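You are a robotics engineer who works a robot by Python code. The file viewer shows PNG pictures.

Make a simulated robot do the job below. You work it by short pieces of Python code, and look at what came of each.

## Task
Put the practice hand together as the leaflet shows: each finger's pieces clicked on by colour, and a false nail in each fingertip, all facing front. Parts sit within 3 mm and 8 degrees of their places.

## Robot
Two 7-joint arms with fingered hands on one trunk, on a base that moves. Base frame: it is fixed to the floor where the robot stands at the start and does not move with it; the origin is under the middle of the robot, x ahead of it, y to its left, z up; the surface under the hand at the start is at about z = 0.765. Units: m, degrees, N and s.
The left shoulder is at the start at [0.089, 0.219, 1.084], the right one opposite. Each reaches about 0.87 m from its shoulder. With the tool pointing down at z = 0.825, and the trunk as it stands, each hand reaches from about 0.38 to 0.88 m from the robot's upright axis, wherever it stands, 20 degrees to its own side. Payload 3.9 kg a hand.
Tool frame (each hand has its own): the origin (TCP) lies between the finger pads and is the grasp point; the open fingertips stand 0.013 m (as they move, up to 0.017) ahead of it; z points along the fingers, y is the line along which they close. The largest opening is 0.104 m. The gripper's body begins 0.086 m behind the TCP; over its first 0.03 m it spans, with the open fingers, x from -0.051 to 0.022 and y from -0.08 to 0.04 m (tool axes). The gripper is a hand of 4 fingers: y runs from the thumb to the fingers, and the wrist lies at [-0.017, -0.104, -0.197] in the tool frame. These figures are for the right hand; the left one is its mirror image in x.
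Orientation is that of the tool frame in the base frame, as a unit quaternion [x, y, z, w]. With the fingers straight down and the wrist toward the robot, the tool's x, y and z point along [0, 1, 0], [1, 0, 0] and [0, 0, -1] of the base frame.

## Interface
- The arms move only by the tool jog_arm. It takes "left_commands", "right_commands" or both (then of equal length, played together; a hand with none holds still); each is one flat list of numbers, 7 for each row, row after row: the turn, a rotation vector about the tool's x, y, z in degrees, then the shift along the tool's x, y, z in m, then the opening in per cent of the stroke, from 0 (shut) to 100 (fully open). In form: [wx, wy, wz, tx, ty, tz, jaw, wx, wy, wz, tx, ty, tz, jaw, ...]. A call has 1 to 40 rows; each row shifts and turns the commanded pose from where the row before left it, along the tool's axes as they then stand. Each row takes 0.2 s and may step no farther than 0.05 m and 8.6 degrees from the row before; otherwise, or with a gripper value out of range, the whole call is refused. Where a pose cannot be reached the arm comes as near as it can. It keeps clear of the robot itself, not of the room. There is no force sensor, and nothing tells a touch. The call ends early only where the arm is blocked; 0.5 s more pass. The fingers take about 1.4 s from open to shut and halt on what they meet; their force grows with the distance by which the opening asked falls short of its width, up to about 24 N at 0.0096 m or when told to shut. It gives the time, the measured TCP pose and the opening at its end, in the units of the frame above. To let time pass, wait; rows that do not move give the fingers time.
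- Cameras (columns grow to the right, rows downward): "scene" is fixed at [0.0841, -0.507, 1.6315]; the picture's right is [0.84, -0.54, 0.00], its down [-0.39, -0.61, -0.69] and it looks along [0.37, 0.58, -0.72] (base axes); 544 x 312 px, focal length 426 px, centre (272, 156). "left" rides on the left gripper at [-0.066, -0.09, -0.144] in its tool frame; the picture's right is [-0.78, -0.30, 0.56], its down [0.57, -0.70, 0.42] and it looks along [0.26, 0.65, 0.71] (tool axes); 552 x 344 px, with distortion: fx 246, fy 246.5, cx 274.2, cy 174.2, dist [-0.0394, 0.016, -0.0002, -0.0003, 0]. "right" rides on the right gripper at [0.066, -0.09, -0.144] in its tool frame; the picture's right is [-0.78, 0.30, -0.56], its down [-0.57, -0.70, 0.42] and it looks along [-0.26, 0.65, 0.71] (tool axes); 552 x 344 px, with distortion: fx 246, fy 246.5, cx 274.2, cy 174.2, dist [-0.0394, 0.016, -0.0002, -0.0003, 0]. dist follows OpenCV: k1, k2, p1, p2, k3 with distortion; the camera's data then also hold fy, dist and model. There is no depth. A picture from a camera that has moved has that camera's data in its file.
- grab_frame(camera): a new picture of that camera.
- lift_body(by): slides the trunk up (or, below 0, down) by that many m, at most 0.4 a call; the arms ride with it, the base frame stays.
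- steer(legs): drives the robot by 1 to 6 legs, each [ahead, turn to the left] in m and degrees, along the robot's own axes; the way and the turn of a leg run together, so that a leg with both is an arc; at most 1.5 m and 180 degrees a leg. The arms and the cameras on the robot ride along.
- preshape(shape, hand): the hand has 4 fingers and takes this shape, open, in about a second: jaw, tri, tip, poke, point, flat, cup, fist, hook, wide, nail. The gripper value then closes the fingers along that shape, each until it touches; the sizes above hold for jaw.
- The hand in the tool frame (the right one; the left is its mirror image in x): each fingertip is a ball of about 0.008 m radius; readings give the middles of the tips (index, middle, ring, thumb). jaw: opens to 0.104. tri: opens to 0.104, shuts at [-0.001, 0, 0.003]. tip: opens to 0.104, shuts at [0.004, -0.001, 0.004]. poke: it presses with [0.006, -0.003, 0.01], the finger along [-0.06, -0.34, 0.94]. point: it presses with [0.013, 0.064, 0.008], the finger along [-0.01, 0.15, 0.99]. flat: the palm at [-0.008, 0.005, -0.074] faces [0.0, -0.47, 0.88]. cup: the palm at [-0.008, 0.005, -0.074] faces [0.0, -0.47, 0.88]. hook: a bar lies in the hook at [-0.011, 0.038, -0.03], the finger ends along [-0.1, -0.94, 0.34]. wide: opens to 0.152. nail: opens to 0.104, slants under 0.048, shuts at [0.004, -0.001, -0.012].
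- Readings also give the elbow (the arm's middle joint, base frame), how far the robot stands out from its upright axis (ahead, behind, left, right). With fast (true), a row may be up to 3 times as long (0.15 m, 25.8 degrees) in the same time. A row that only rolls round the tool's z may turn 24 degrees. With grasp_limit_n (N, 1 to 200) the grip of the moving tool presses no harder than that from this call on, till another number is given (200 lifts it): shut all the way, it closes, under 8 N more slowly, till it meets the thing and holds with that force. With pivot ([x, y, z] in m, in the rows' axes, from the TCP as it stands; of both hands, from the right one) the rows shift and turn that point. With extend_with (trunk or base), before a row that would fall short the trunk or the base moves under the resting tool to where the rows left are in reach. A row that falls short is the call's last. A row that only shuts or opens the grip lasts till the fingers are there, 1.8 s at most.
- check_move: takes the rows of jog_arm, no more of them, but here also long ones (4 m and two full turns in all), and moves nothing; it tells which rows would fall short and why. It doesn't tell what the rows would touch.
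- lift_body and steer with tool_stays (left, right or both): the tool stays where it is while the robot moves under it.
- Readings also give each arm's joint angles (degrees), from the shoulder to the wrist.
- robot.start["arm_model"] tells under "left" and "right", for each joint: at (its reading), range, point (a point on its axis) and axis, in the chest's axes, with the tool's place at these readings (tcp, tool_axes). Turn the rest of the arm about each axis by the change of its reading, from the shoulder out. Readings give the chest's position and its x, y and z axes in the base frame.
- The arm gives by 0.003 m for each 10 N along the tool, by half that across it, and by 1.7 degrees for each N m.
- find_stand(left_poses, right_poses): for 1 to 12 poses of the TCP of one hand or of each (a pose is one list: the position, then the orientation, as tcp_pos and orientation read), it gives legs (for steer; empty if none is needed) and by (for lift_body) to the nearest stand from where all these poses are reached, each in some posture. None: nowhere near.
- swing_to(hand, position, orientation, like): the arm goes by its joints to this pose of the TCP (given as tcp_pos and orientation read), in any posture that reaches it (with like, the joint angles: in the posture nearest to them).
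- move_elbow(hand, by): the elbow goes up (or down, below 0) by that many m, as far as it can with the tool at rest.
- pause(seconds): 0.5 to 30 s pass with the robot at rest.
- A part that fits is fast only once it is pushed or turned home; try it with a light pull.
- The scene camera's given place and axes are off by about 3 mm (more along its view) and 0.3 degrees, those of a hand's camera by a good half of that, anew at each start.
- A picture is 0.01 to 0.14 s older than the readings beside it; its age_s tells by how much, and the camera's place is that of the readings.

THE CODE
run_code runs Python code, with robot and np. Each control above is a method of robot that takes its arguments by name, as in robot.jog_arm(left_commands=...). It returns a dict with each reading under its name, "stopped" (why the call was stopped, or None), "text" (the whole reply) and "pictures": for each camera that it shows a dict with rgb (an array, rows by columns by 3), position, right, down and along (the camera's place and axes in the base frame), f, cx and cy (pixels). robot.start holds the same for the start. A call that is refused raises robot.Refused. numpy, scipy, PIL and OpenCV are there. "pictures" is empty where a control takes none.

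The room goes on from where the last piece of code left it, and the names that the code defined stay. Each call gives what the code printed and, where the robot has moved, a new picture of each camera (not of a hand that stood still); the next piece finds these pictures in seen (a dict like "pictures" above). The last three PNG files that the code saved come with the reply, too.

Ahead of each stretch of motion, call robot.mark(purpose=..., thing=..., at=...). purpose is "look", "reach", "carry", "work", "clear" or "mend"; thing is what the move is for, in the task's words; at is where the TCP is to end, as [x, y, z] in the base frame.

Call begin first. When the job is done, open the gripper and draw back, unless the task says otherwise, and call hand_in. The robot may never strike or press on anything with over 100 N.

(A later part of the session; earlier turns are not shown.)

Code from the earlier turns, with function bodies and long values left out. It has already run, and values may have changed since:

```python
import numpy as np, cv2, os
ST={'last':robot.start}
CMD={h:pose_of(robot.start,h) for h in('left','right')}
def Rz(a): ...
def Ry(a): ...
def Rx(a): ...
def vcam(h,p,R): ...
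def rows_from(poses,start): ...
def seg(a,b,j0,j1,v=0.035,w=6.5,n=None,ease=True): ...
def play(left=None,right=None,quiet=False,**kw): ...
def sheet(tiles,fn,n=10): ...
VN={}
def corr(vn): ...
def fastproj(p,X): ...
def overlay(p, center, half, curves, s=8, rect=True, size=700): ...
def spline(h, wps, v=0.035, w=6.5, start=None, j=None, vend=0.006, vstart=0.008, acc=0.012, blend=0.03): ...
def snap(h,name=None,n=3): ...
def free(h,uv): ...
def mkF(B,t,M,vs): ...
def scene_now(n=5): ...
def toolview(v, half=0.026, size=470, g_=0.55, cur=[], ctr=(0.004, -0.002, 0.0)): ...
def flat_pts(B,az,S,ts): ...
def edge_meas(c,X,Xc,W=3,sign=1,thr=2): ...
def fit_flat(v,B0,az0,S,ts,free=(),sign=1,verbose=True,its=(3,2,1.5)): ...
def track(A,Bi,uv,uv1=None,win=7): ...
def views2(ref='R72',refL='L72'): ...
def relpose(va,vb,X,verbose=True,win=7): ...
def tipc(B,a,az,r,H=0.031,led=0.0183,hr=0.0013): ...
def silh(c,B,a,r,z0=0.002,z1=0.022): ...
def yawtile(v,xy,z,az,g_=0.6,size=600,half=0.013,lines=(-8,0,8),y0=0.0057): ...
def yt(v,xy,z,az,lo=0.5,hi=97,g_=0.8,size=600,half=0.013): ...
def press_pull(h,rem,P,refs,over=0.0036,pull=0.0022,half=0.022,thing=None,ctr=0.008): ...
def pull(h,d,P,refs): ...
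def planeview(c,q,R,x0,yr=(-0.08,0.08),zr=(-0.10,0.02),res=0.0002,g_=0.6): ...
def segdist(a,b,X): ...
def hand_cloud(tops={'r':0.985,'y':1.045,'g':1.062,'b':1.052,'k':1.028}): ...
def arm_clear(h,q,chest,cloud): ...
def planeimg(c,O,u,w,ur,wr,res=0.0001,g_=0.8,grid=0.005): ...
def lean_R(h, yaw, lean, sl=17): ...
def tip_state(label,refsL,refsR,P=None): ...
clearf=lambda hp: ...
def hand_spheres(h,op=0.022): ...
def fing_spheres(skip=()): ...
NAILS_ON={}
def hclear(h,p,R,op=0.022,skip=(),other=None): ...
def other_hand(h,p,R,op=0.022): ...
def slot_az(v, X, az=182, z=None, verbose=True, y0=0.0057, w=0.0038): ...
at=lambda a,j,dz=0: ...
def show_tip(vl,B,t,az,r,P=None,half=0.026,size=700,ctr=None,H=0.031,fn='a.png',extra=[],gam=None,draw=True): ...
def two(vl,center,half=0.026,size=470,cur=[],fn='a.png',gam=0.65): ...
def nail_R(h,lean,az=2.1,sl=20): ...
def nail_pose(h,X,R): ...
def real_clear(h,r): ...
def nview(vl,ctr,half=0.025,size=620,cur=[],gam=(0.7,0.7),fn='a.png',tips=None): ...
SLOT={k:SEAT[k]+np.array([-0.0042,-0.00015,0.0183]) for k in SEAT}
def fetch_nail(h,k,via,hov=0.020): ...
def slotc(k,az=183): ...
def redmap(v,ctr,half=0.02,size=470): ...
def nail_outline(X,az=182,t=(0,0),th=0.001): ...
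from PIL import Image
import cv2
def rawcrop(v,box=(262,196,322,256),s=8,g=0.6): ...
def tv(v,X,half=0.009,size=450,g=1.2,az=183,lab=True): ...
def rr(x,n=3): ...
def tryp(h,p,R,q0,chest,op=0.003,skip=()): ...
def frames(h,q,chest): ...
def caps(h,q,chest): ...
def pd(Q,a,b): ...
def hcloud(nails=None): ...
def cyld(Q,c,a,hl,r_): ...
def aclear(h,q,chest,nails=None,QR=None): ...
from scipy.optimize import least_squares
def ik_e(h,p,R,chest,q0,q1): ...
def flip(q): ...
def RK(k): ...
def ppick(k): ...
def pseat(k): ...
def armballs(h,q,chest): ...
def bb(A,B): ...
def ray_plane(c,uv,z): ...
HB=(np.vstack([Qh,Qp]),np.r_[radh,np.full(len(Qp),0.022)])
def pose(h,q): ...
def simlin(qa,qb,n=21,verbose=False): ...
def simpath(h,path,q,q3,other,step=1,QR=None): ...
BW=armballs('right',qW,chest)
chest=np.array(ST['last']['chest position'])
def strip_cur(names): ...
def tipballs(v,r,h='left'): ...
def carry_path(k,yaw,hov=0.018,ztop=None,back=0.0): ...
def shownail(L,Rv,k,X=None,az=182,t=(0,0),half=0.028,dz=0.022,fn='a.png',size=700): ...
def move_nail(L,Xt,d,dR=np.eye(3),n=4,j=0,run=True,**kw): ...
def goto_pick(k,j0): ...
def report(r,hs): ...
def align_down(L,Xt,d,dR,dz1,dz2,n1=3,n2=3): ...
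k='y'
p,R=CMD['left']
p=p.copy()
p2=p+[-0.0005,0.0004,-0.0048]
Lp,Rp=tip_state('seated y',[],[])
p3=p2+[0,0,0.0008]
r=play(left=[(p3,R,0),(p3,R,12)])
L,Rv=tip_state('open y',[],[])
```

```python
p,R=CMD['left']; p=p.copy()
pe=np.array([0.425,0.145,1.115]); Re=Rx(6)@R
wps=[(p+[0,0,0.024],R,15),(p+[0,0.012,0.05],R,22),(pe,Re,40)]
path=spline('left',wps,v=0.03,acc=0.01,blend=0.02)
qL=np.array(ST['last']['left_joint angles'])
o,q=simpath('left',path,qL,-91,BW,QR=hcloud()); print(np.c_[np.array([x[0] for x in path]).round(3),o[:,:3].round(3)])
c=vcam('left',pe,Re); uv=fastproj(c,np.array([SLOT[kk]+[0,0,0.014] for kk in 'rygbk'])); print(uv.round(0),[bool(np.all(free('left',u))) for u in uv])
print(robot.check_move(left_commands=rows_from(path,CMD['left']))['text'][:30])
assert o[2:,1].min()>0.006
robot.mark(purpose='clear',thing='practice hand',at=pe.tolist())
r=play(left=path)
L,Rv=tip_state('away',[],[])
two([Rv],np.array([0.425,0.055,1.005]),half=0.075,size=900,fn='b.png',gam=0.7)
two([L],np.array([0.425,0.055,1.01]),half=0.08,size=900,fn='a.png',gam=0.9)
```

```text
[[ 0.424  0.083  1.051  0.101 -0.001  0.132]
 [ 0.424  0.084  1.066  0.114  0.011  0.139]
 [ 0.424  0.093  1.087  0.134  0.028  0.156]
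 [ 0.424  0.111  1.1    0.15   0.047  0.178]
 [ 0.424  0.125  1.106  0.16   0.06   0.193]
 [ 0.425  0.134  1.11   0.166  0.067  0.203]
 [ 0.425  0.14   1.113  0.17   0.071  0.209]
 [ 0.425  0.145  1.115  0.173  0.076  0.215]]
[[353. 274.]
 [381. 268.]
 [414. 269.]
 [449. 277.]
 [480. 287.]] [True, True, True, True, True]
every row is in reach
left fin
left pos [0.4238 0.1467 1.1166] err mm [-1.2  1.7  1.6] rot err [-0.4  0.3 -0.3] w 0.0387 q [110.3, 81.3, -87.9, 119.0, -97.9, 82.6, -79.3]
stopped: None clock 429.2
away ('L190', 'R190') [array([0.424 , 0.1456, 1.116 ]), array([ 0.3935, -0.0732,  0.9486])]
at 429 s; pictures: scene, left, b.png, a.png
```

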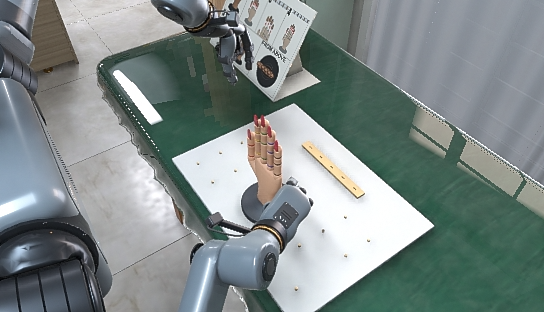

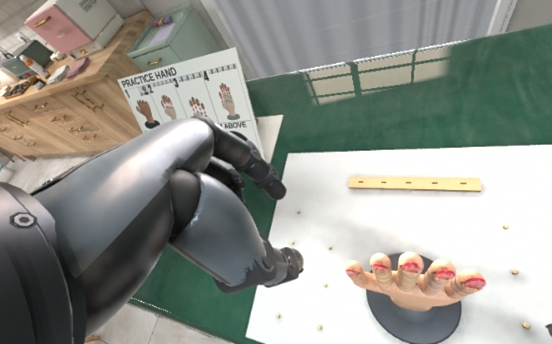

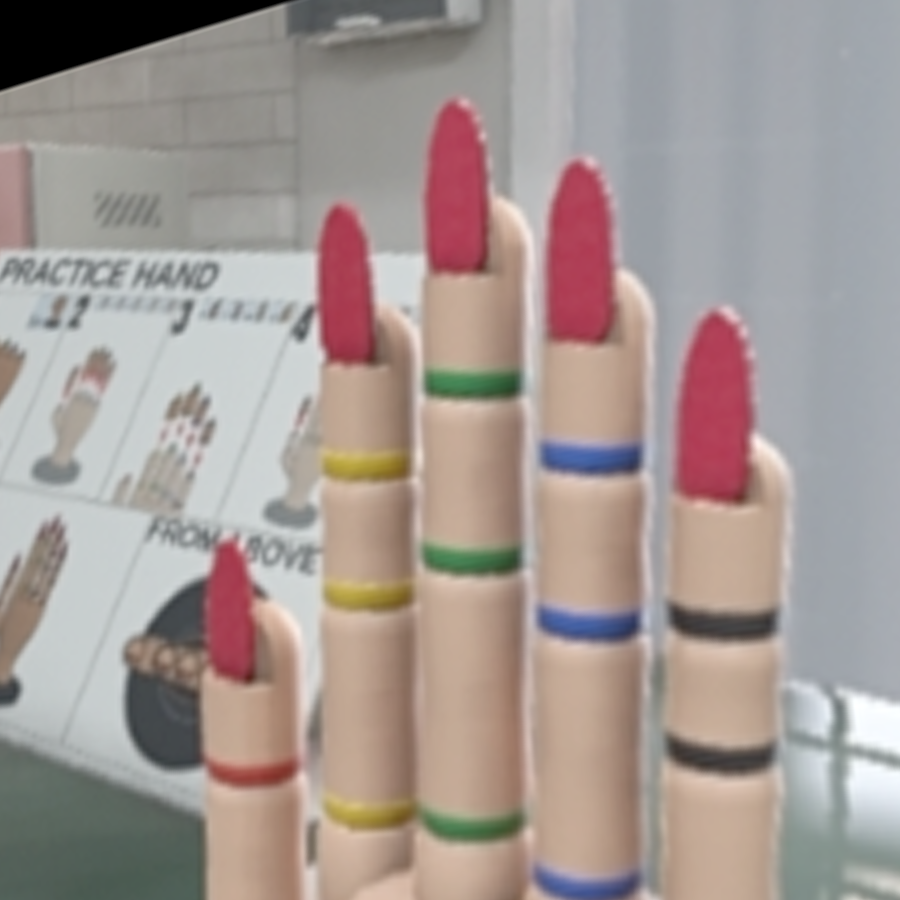

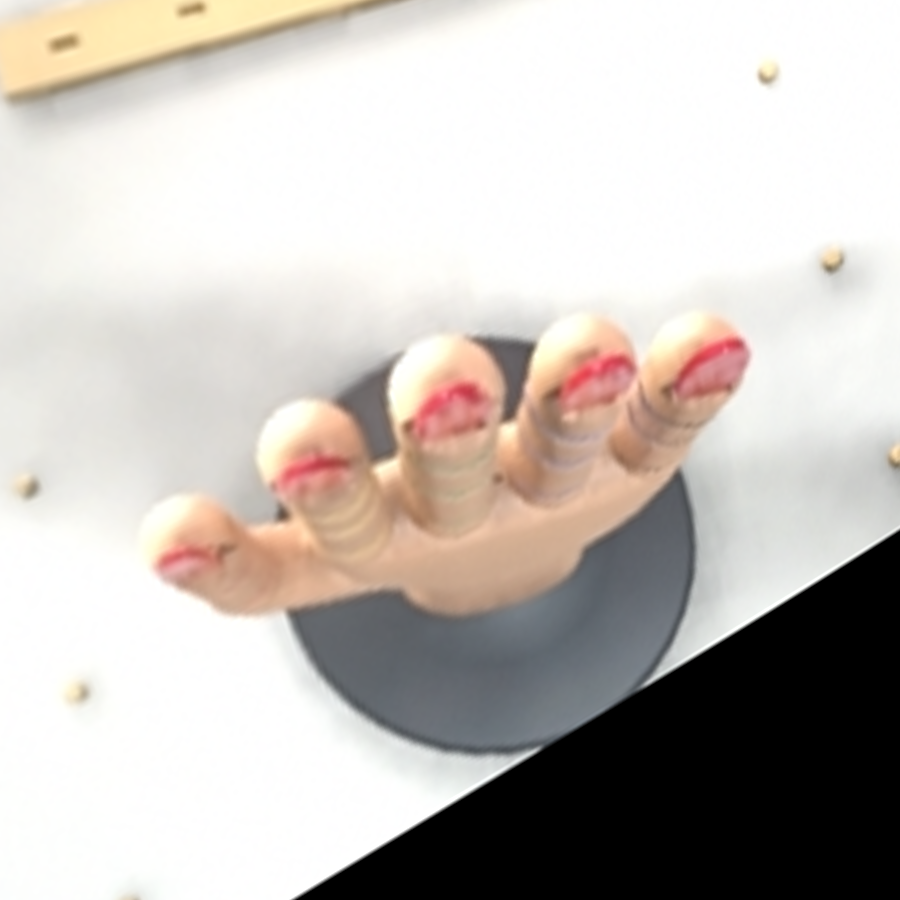

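```python
snap('left','L191',n=8); snap('right','R191',n=8); VN['L191']=VN.get('L190',np.zeros(6)); VN['R191']=VN.get('R190',np.zeros(6))
sheet([tv('L191',SLOT[kk]+[0,0,0.0],half=0.014,size=420,az=182.1,g=1.6,lab=False) for kk in 'rygbk']+[tv('L191',SLOT[kk]+[0,0,0.014],half=0.014,size=420,az=182.1,g=1.6,lab=True) for kk in 'rygbk'],'a.png',n=5)
def tile(v,X,half,size,g,cur=[]):
    c=dict(corr(v)); c['rgb']=(255*(np.asarray(c['rgb'])/255.0)**g).astype(np.uint8)
    return overlay(c,X,half,cur,size=size)
sheet([tile('R191',SLOT[kk]+[0,0,0.01],0.021,420,0.7) for kk in 'rygbk']+[tile('R152' if kk!='r' else 'R166',SLOT[kk]+[0,0,0.01],0.021,420,0.7) for kk in 'rygbk'],'b.png',n=5)
```

```text
left tcp by camera [0.424  0.1456 1.116 ] err mm [-1.   0.6  1. ] rot [-0.36  0.1  -0.34]
right tcp by camera [ 0.3935 -0.0732  0.9486] err mm [ 0.8 -2.7  0.4] rot [-0.03  0.29  0.04]
at 429 s; pictures: none, as the robot has not moved
```

```python
sheet([tv('L191',SLOT[kk]+[0,0,0.0],half=0.014,size=360,az=182.1,g=1.6,lab=False) for kk in 'rygbk']+[tv('L191',SLOT[kk]+[0,0,0.014],half=0.014,size=360,az=182.1,g=1.6,lab=True) for kk in 'rygbk'],'a.png',n=5)
sheet([tile('R191',SLOT[kk]+[0,0,0.01],0.021,360,0.7) for kk in 'rygbk']+[tile('R152' if kk!='r' else 'R166',SLOT[kk]+[0,0,0.01],0.021,360,0.7) for kk in 'rygbk'],'b.png',n=5)
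```

```text
at 429 s; pictures: a.png, b.png
```

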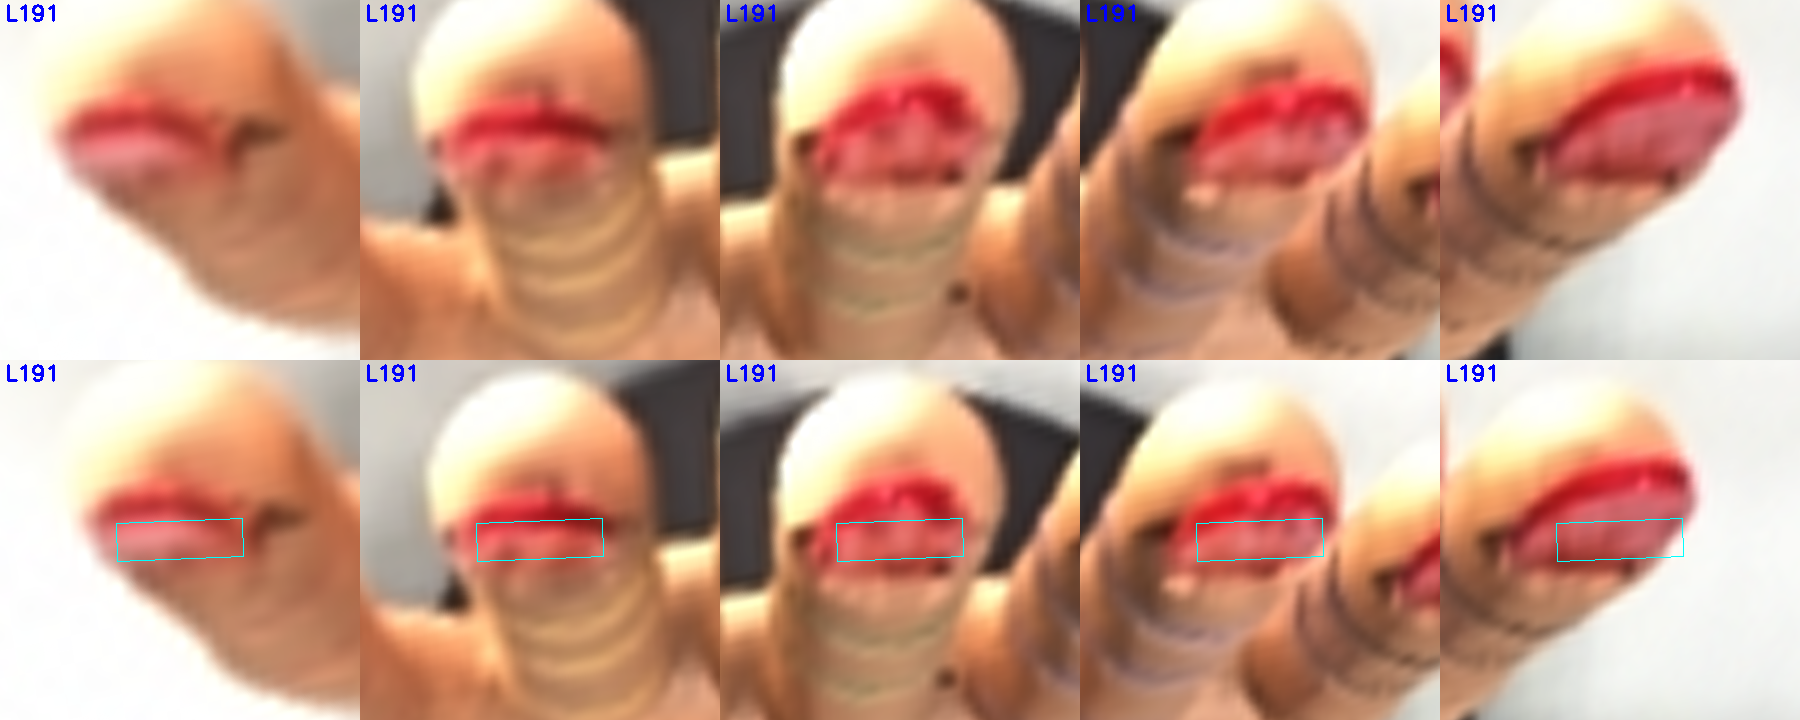

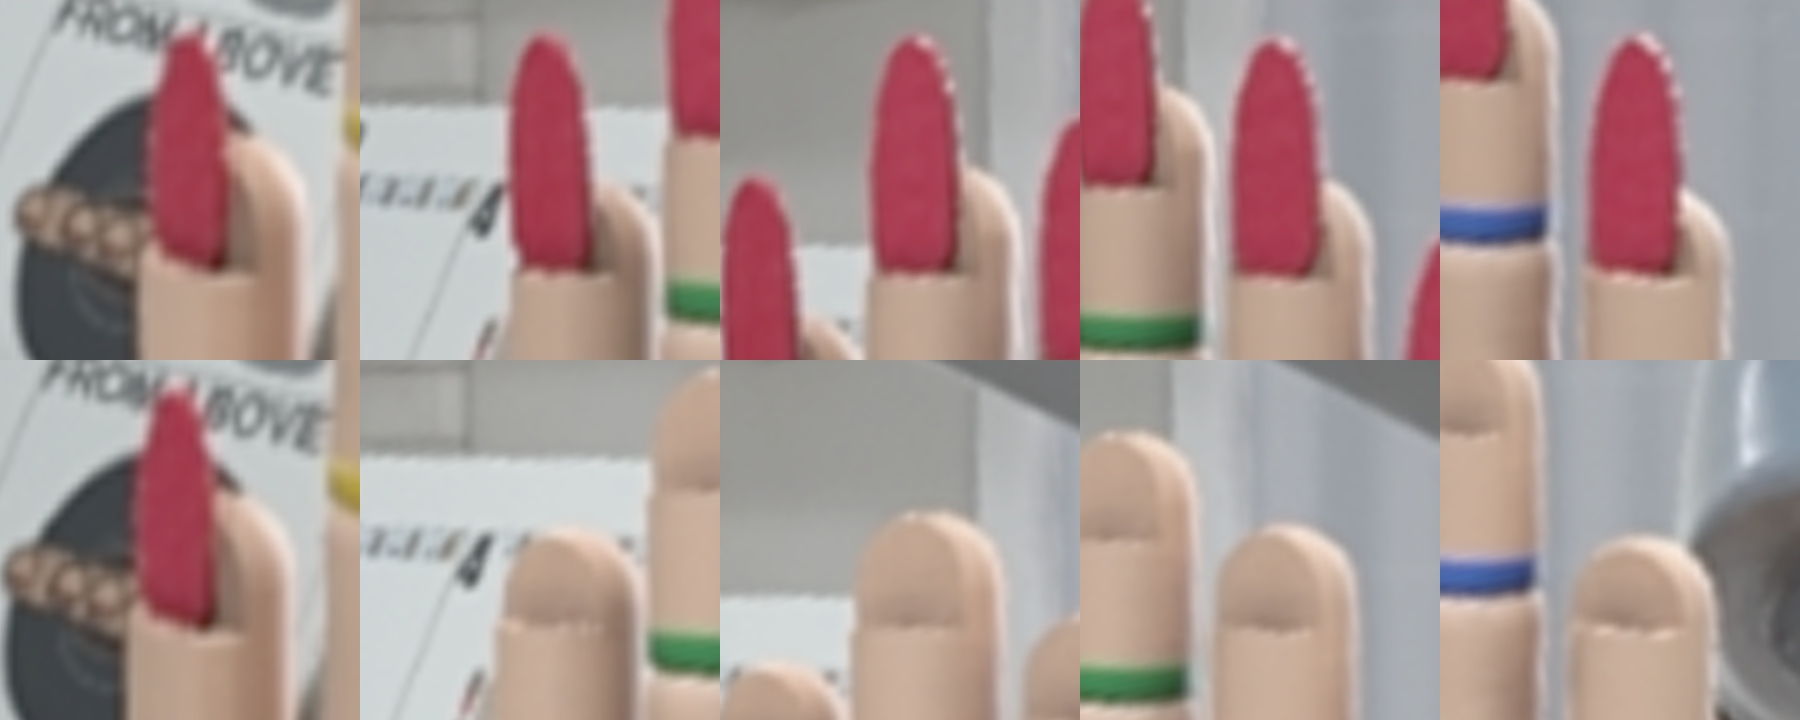

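```python
from scipy.ndimage import map_coordinates, gaussian_filter1d
def edge_az(v,kk,show=False):
    c=corr(v); rgb=np.asarray(c['rgb']).astype(float)
    ys=np.arange(-0.008,0.00801,0.0002); xs=np.arange(-0.006,0.00401,0.0001)
    Y,X=np.meshgrid(ys,xs)
    P=SLOT[kk]+np.stack([X,Y,0*X],-1)
    uv=fastproj(c,P.reshape(-1,3))
    ch=[map_coordinates(rgb[...,i],[uv[:,1],uv[:,0]],order=3).reshape(X.shape) for i in range(3)]
    G=np.log(np.maximum(ch[1],1)); g=-gaussian_filter1d(G,3,axis=0,order=1)   # skin (bright) in front, nail (darker green) behind
    best=None; sc={}
    for y0 in np.arange(-0.0016,0.00161,0.0004):
        m=np.abs(ys-y0)<0.0034
        for a in np.arange(-14,14.1,0.5):
            x0s=np.arange(-0.0035,0.0012,0.0001)
            xi=((x0s[:,None]-np.tan(np.radians(a))*(ys[m]-y0)[None])-xs[0])/0.0001
            s=map_coordinates(g,[xi,np.broadcast_to(np.where(m)[0],xi.shape)],order=1).mean(1)
            i=s.argmax()
            if best is None or s[i]>best[0]: best=(s[i],a,x0s[i],y0)
    return round(180+best[1],1),round(best[2]*1000,1),round(best[3]*1000,1),round(best[0]*100,1)
for kk,vs in (('k',['L181','L184','L185','L186','L187','L189','L191']),('b',['L181','L184','L185','L186','L187','L189','L191']),('g',['L184','L185','L186','L187','L189','L191']),('y',['L191']),('r',['L191'])):
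    print(kk,[edge_az(v,kk) for v in vs])
sheet([tv(v,SLOT[kk],half=0.012,size=360,az=182.1,g=1.4,lab=False) for v in ('L185','L189') for kk in 'gbk'],'a.png',n=3)
two(['L191','R191'],SLOT['r']+[0,0,0.01],half=0.02,size=600,fn='b.png',gam={'L':1.8,'R':0.8},cur=nail_outline(SLOT['r']+[0,0,-0.0093],az=182))
```

```text
k [(np.float64(180.0), np.float64(-1.9), np.float64(1.6), np.float64(3.6)), (np.float64(180.0), np.float64(-1.4), np.float64(1.6), np.float64(4.4)), (np.float64(180.0), np.float64(-1.7), np.float64(0.4), np.float64(4.2)), (np.float64(180.0), np.float64(-2.6), np.float64(1.6), np.float64(4.1)), (np.float64(178.0), np.float64(-2.7), np.float64(-0.4), np.float64(4.6)), (np.float64(181.5), np.float64(-2.0), np.float64(0.4), np.float64(4.6)), (np.float64(176.5), np.float64(-0.3), np.float64(-1.2), np.float64(4.2))]
b [(np.float64(177.0), np.float64(-2.3), np.float64(-0.8), np.float64(2.5)), (np.float64(175.5), np.float64(-1.7), np.float64(-0.8), np.float64(4.0)), (np.float64(178.0), np.float64(-2.0), np.float64(-1.2), np.float64(3.9)), (np.float64(178.0), np.float64(-2.9), np.float64(-0.0), np.float64(3.2)), (np.float64(178.0), np.float64(-3.0), np.float64(-0.4), np.float64(3.8)), (np.float64(177.0), np.float64(-2.3), np.float64(-1.6), np.float64(3.3)), (np.float64(183.0), np.float64(-0.5), np.float64(-0.8), np.float64(2.9))]
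g [(np.float64(180.0), np.float64(-1.6), np.float64(-0.8), np.float64(4.4)), (np.float64(180.0), np.float64(-1.9), np.float64(-1.6), np.float64(4.2)), (np.float64(180.0), np.float64(-2.9), np.float64(-1.2), np.float64(3.4)), (np.float64(183.0), np.float64(-2.8), np.float64(-1.6), np.float64(3.3)), (np.float64(180.0), np.float64(-2.2), np.float64(-1.6), np.float64(3.7)), (np.float64(180.0), np.float64(-0.4), np.float64(-1.6), np.float64(3.8))]
y [(np.float64(180.0), np.float64(-0.2), np.float64(0.8), np.float64(0.8))]
r [(np.float64(166.0), np.float64(-3.5), np.float64(1.6), np.float64(1.2))]
at 429 s; pictures: a.png, b.png
```

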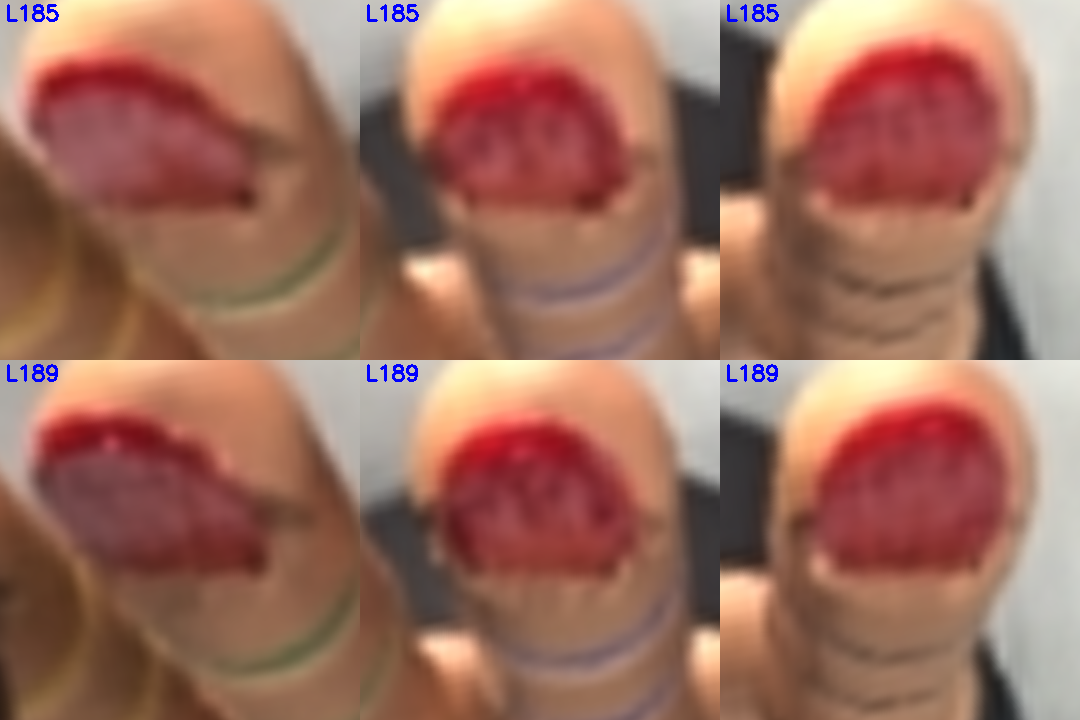

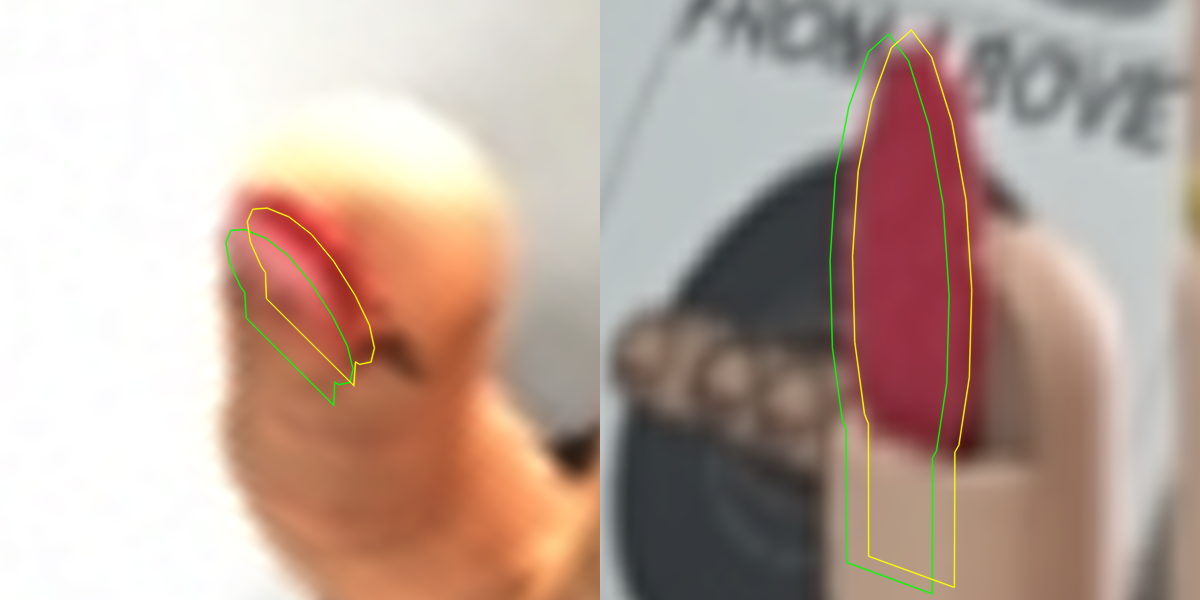

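```python
from scipy.spatial import ConvexHull
from scipy.interpolate import PchipInterpolator
ZK=np.array([0.002,0.008,0.014,0.019,0.023,0.026,0.0275])
def model_pts(kk,pp,shape):
    az,tx,ty=pp; W=shape[:6]; H=shape[6]; th=shape[7]
    zk=np.r_[ZK[:6]*H/0.028,H]; z=np.r_[np.linspace(zk[0],zk[4],12),np.linspace(zk[4],H,10)[1:]]
    w=np.sqrt(np.maximum(PchipInterpolator(zk,np.r_[W,0.0006]**2)(z),0))
    P=np.array([[s*th/2,sy*wi,zi] for s in(-1,1) for sy in(-1,1) for wi,zi in zip(w,z)])
    return SLOT[kk]+P@(Ry(tx)@Rx(-ty)@Rz(az-180)).T
def hull2(c,P):
    uv=fastproj(c,P); return uv[ConvexHull(uv).vertices]
def sdist(Hh,Q):
    a=Hh; b=np.roll(Hh,-1,0); e=b-a; n=np.c_[e[:,1],-e[:,0]]/np.linalg.norm(e,axis=1)[:,None]
    return ((Q[:,None]-a[None])*n[None]).sum(2).max(1)
def edges(v,kk,pp,shape,off,rng=2.2):
    c=corr(v); rgb=np.asarray(c['rgb']).astype(float); G=rgb[...,1]
    Hh=hull2(c,model_pts(kk,pp,shape))+off
    base=fastproj(c,SLOT[kk]+np.array([[-0.001,y,0.002] for y in np.linspace(-0.0055,0.0055,12)]))+off
    Hc=np.vstack([Hh,Hh[:1]]); s=np.r_[0,np.cumsum(np.linalg.norm(np.diff(Hc,axis=0),axis=1))]
    t=np.arange(0,s[-1],0.8); Q=np.c_[np.interp(t,s,Hc[:,0]),np.interp(t,s,Hc[:,1])]
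    T=np.roll(Q,-2,0)-np.roll(Q,2,0); N=np.c_[T[:,1],-T[:,0]]; N/=np.linalg.norm(N,axis=1)[:,None]
    out=[]
    for q,n in zip(Q,N):
        if np.linalg.norm(base-q,axis=1).min()<2.0: continue
        d=np.arange(-rng-1,rng+1.01,0.1); pr=map_coordinates(G,[q[1]+d*n[1],q[0]+d*n[0]],order=3)
        g=np.gradient(pr,d); m=np.abs(d)<rng; i=np.where(m)[0][g[m].argmax()]
        if g[i]>22 and abs(d[i])<rng-0.15: out.append(q+d[i]*n)
    return np.array(out)
VS={'k':['R191','L184','L185','L187','L189','L191'],'b':['R191','L184','L185','L187','L189','L191'],'g':['R191','L184','L185','L187','L189','L191'],'y':['R191','L191'],'r':['R191','L191']}
shape=np.array([0.0052,0.0055,0.0054,0.0048,0.0037,0.0022,0.028,0.0016])
PP={kk:np.array([180.,0,0]) for kk in VS}; PP['y'][1]=-3
OFF={}
for kk in VS:
    for v in VS[kk]:
        c=corr(v); rgb=np.asarray(c['rgb']).astype(float); red=np.clip((rgb[...,0]-rgb[...,1])/(rgb[...,0]+rgb[...,1]+1)-0.17,0,0.15)
        Hh=hull2(c,model_pts(kk,PP[kk],shape)); best=(-1,None)
        for dx in np.arange(-4,4.1,0.5):
            for dy in np.arange(-4,4.1,0.5):
                m=np.zeros(red.shape,np.uint8); cv2.fillConvexPoly(m,np.round((Hh+[dx,dy])*16).astype(np.int32),1,shift=4)
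                s_=red[m>0].mean()
                if s_>best[0]: best=(s_,np.array([dx,dy]))
        OFF[kk,v]=best[1]
keys=list(OFF); KK=list(VS)
for it,rng in enumerate((2.5,1.8,1.4)):
    E={kv:edges(kv[1],kv[0],PP[kv[0]],shape,OFF[kv],rng) for kv in keys}
    CAM={v:corr(v) for _,v in keys}
    def unpack(x):
        return x[:8]/1000,{kk:x[8+3*i:11+3*i] for i,kk in enumerate(KK)},{kv:x[23+2*i:25+2*i] for i,kv in enumerate(keys)}
    def f(x):
        sh,pp,off=unpack(x); res=[[(sh[7]-0.0016)*300]]
        MP={kk:model_pts(kk,pp[kk],sh) for kk in KK}
        for kv in keys:
            if len(E[kv]): res.append(sdist(hull2(CAM[kv[1]],MP[kv[0]])+off[kv],E[kv]))
        # offsets of one view are nearly common to all nails
        for v in CAM:
            o=np.array([off[kv] for kv in keys if kv[1]==v]); res.append(0.3*(o-o.mean(0)).ravel())
        return np.concatenate(res)
    x0=np.r_[shape*1000,np.concatenate([PP[kk] for kk in KK]),np.concatenate([OFF[kv] for kv in keys])]
    s=least_squares(f,x0,loss='soft_l1',f_scale=0.2,max_nfev=15,diff_step=None)
    shape,PP,OFF=unpack(s.x)
    print(it,(shape*1000).round(2),{kk:PP[kk].round(1).tolist() for kk in KK},np.sqrt(np.mean(s.fun**2)).round(2))
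C=np.linalg.pinv(s.jac.T@s.jac)*np.mean(s.fun**2); print({kk:np.sqrt(np.diag(C))[8+3*i:11+3*i].round(1).tolist() for i,kk in enumerate(KK)})
tiles=[]
for v in ('R191','L191','L185'):
    for kk in 'rygbk':
        c=corr(v); uv=fastproj(c,(SLOT[kk]+[0,0,0.014])[None])[0]; x0_,y0_=int(uv[0])-22,int(uv[1])-22
        im=cv2.resize(np.asarray(c['rgb']).astype(np.uint8)[y0_:y0_+44,x0_:x0_+44],None,fx=8,fy=8,interpolation=cv2.INTER_CUBIC)
        if (kk,v) in OFF:
            Hh=hull2(c,model_pts(kk,PP[kk],shape))+OFF[kk,v]
            cv2.polylines(im,[((Hh-[x0_,y0_]+0.5)*8).astype(np.int32)],True,(0,255,255),1)
            for q in E[kk,v]: cv2.circle(im,tuple(int(t) for t in (q-[x0_,y0_]+0.5)*8),1,(0,0,255),-1)
        tiles.append(im)
sheet(tiles,'a.png',n=5)
```

```text
0 [ 5.41  6.    5.8   5.26  4.24  2.98 28.48  1.38] {'k': [179.5, 3.6, 0.9], 'b': [182.6, -0.6, -0.5], 'g': [184.5, -0.3, 0.5], 'y': [183.7, -3.7, -0.7], 'r': [182.8, -2.6, -3.4]} 0.36
1 [ 5.67  6.    5.76  5.21  4.15  2.91 27.22  1.38] {'k': [179.3, 3.5, 0.8], 'b': [182.6, -0.6, -0.2], 'g': [184.7, -0.2, 0.5], 'y': [183.8, -4.7, -1.6], 'r': [182.0, -4.5, -5.4]} 0.28
2 [ 5.75  5.98  5.73  5.19  4.09  2.89 26.52  1.39] {'k': [179.2, 3.5, 0.8], 'b': [182.8, -0.6, -0.1], 'g': [184.7, -0.3, 0.6], 'y': [183.7, -4.7, -1.8], 'r': [182.3, -2.2, -2.6]} 0.23
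{'k': [0.5, 0.3, 0.2], 'b': [0.5, 0.3, 0.3], 'g': [0.5, 0.4, 0.4], 'y': [0.6, 0.8, 0.9], 'r': [1.6, 1.4, 1.7]}
at 429 s; pictures: a.png
```

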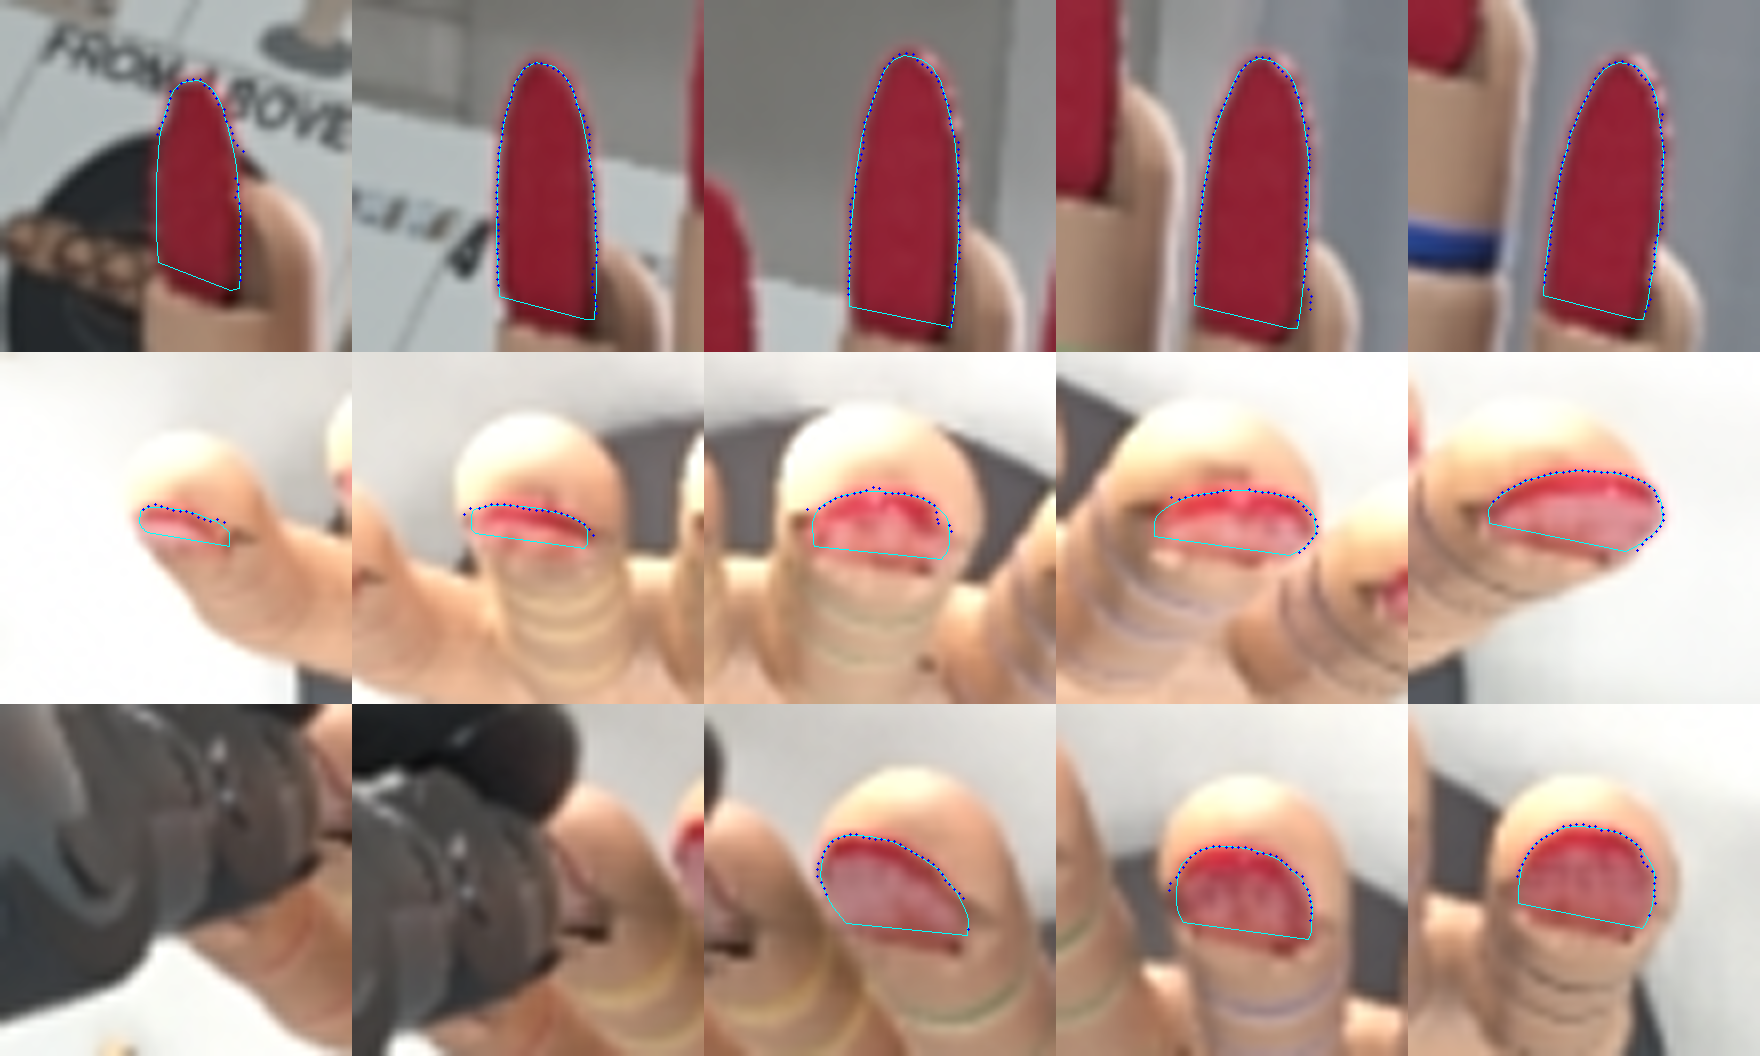

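```python
pl,Rl=CMD['left']; pr,Rr=CMD['right']
pl2=pl+[0,0.08,0.015]; pr2=pr+[0.015,-0.10,0.01]; Rr2=Rz(-10)@Rr
pathL=seg((pl,Rl),(pl2,Rl),40,100,n=8); pathR=seg((pr,Rr),(pr2,Rr2),26,100,n=8)
print([round(hclear('left',a,b,op=j*0.00104),3) for a,b,j in pathL])
print([round(hclear('right',a,b,op=j*0.00104),3) for a,b,j in pathR])
q=np.array(ST['last']['right_joint angles'])
for a,b,j in pathR[::2]+pathR[-1:]:
    q,e=ik_e('right',a,b,chest,q,q[2]); print(rr(q,0),round(e,2),round(bb(armballs('right',q,chest),HB),3))
print(robot.check_move(left_commands=rows_from(pathL,CMD['left']),right_commands=rows_from(pathR,CMD['right']))['text'][:400])
```

```text
[np.float64(0.08), np.float64(0.087), np.float64(0.095), np.float64(0.104), np.float64(0.113), np.float64(0.121), np.float64(0.129), np.float64(0.134)]
[np.float64(0.056), np.float64(0.068), np.float64(0.084), np.float64(0.102), np.float64(0.122), np.float64(0.14), np.float64(0.157), np.float64(0.17)]
[-14.0, 38.0, -29.0, 139.0, 4.0, -35.0, 50.0] 0.0 0.056
[-13.0, 50.0, -29.0, 138.0, -6.0, -30.0, 70.0] 0.0 0.079
[-12.0, 65.0, -29.0, 135.0, -21.0, -25.0, 98.0] 0.0 0.107
[-11.0, 77.0, -29.0, 133.0, -35.0, -24.0, 123.0] 0.0 0.133
[-10.0, 81.0, -29.0, 132.0, -39.0, -24.0, 130.0] 0.0 0.141
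every row is in reach
left fingertips at the last pose, as now bent (base frame): [[0.452, 0.234, 1.126], [0.411, 0.24, 1.173], [0.397, 0.254, 1.178], [0.401, 0.208, 1.129]]
right fingertips at the last pose, as now bent (base frame): [[0.426, -0.163, 0.97], [0.386, -0.204, 0.987], [0.383, -0.224, 0.982], [0.389, -0.169, 0.945]]
at 429 s; pictures: scene
```

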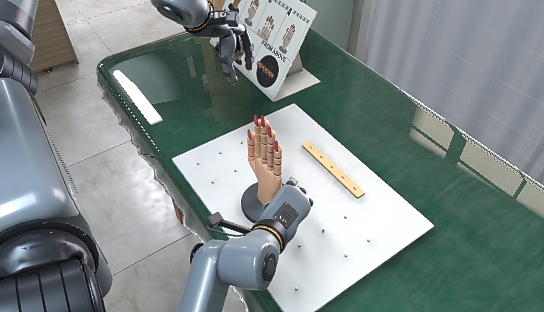

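```python
robot.mark(purpose='clear',thing='practice hand',at=pl2.tolist())
r=play(left=pathL,right=pathR)
L,Rv=tip_state('final',[],[])
two([Rv],np.array([0.425,0.055,0.93]),half=0.16,size=900,fn='b.png',gam=0.75)
S=scene_now()
S0=robot.start['pictures']['scene']['rgb']
a=cv2.resize(np.asarray(S0).astype(np.uint8)[:,150:460],None,fx=2.6,fy=2.6,interpolation=cv2.INTER_CUBIC)
b=cv2.resize(np.asarray(S['rgb']).astype(np.uint8)[:,150:460],None,fx=2.6,fy=2.6,interpolation=cv2.INTER_CUBIC)
Image.fromarray(np.hstack([a,b])).save('a.png')
```

```text
left pos [0.4238 0.2256 1.1304] err mm [-1.2  0.6  0.4] rot err [-0.4  0.3 -0.3] w 0.0953 q [107.7, 96.3, -86.9, 120.2, -96.5, 79.7, -93.1]
right pos [ 0.4097 -0.1715  0.9596] err mm [ 2.  -1.   1.4] rot err [0.1 0.1 0.3] w 0.0908 q [-21.4, 40.1, -14.5, 140.6, 11.3, -33.0, 49.3]
stopped: None clock 431.3
final ('L191', 'R191') [array([0.4222, 0.2255, 1.1309]), array([ 0.4083, -0.1715,  0.9596])]
at 435 s; pictures: scene, right, left, b.png, a.png
```

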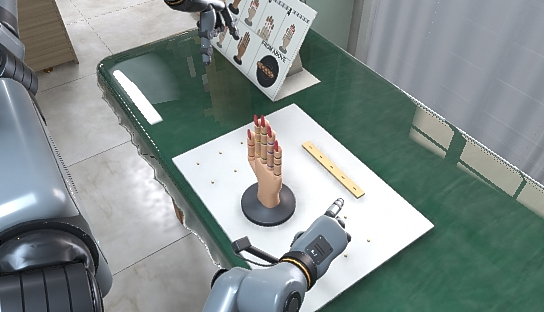

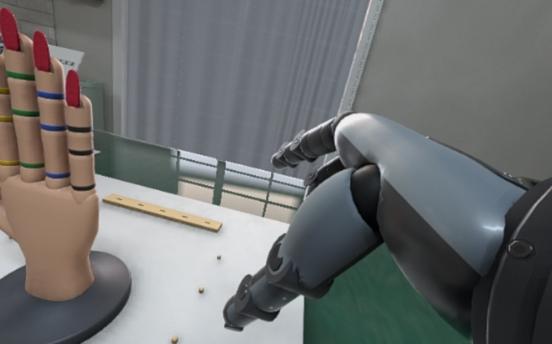

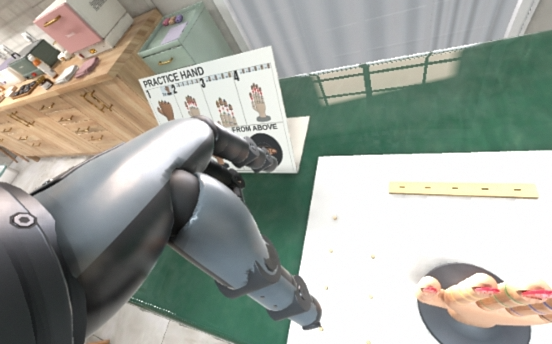

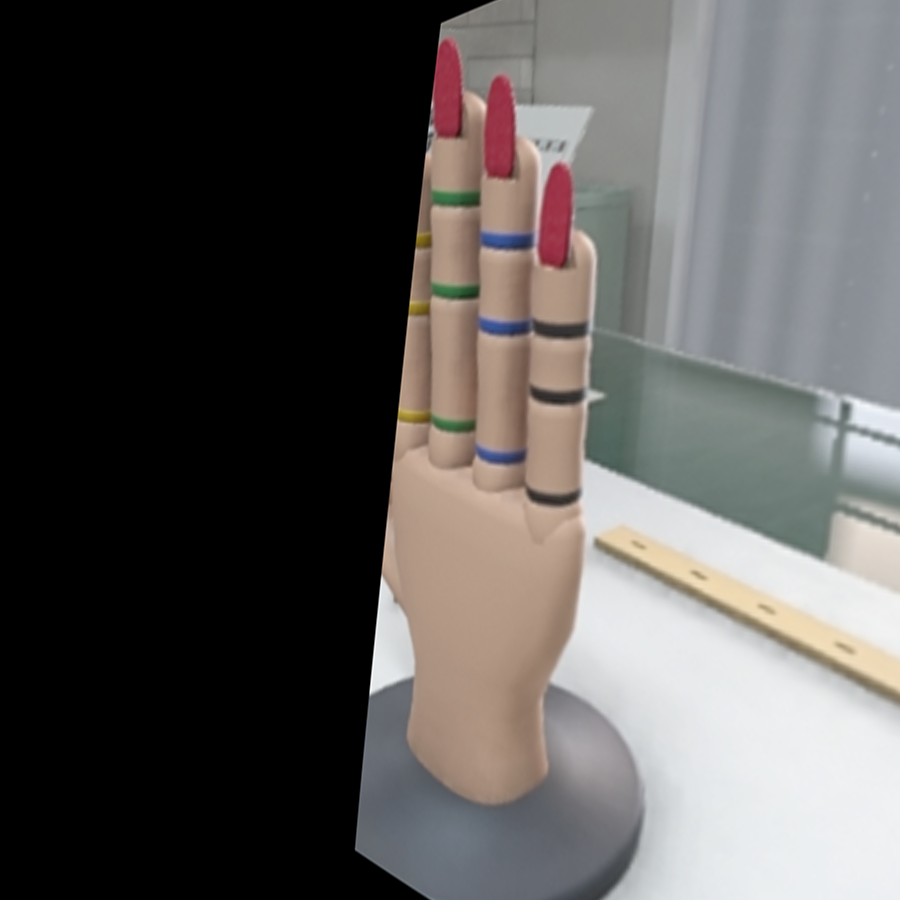

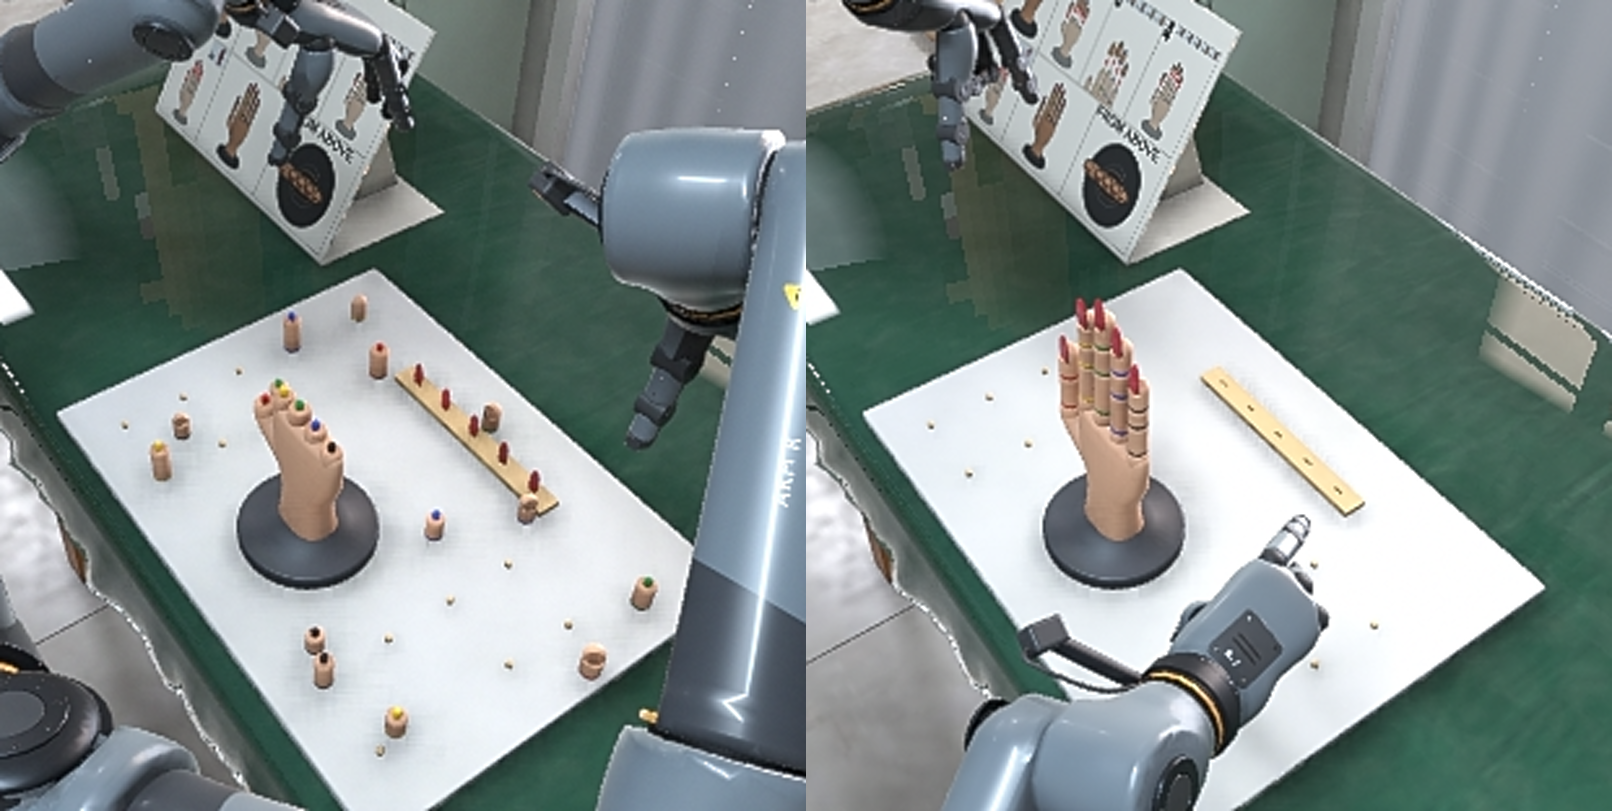

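Request:
hand_in()

```text
Handed in.
```

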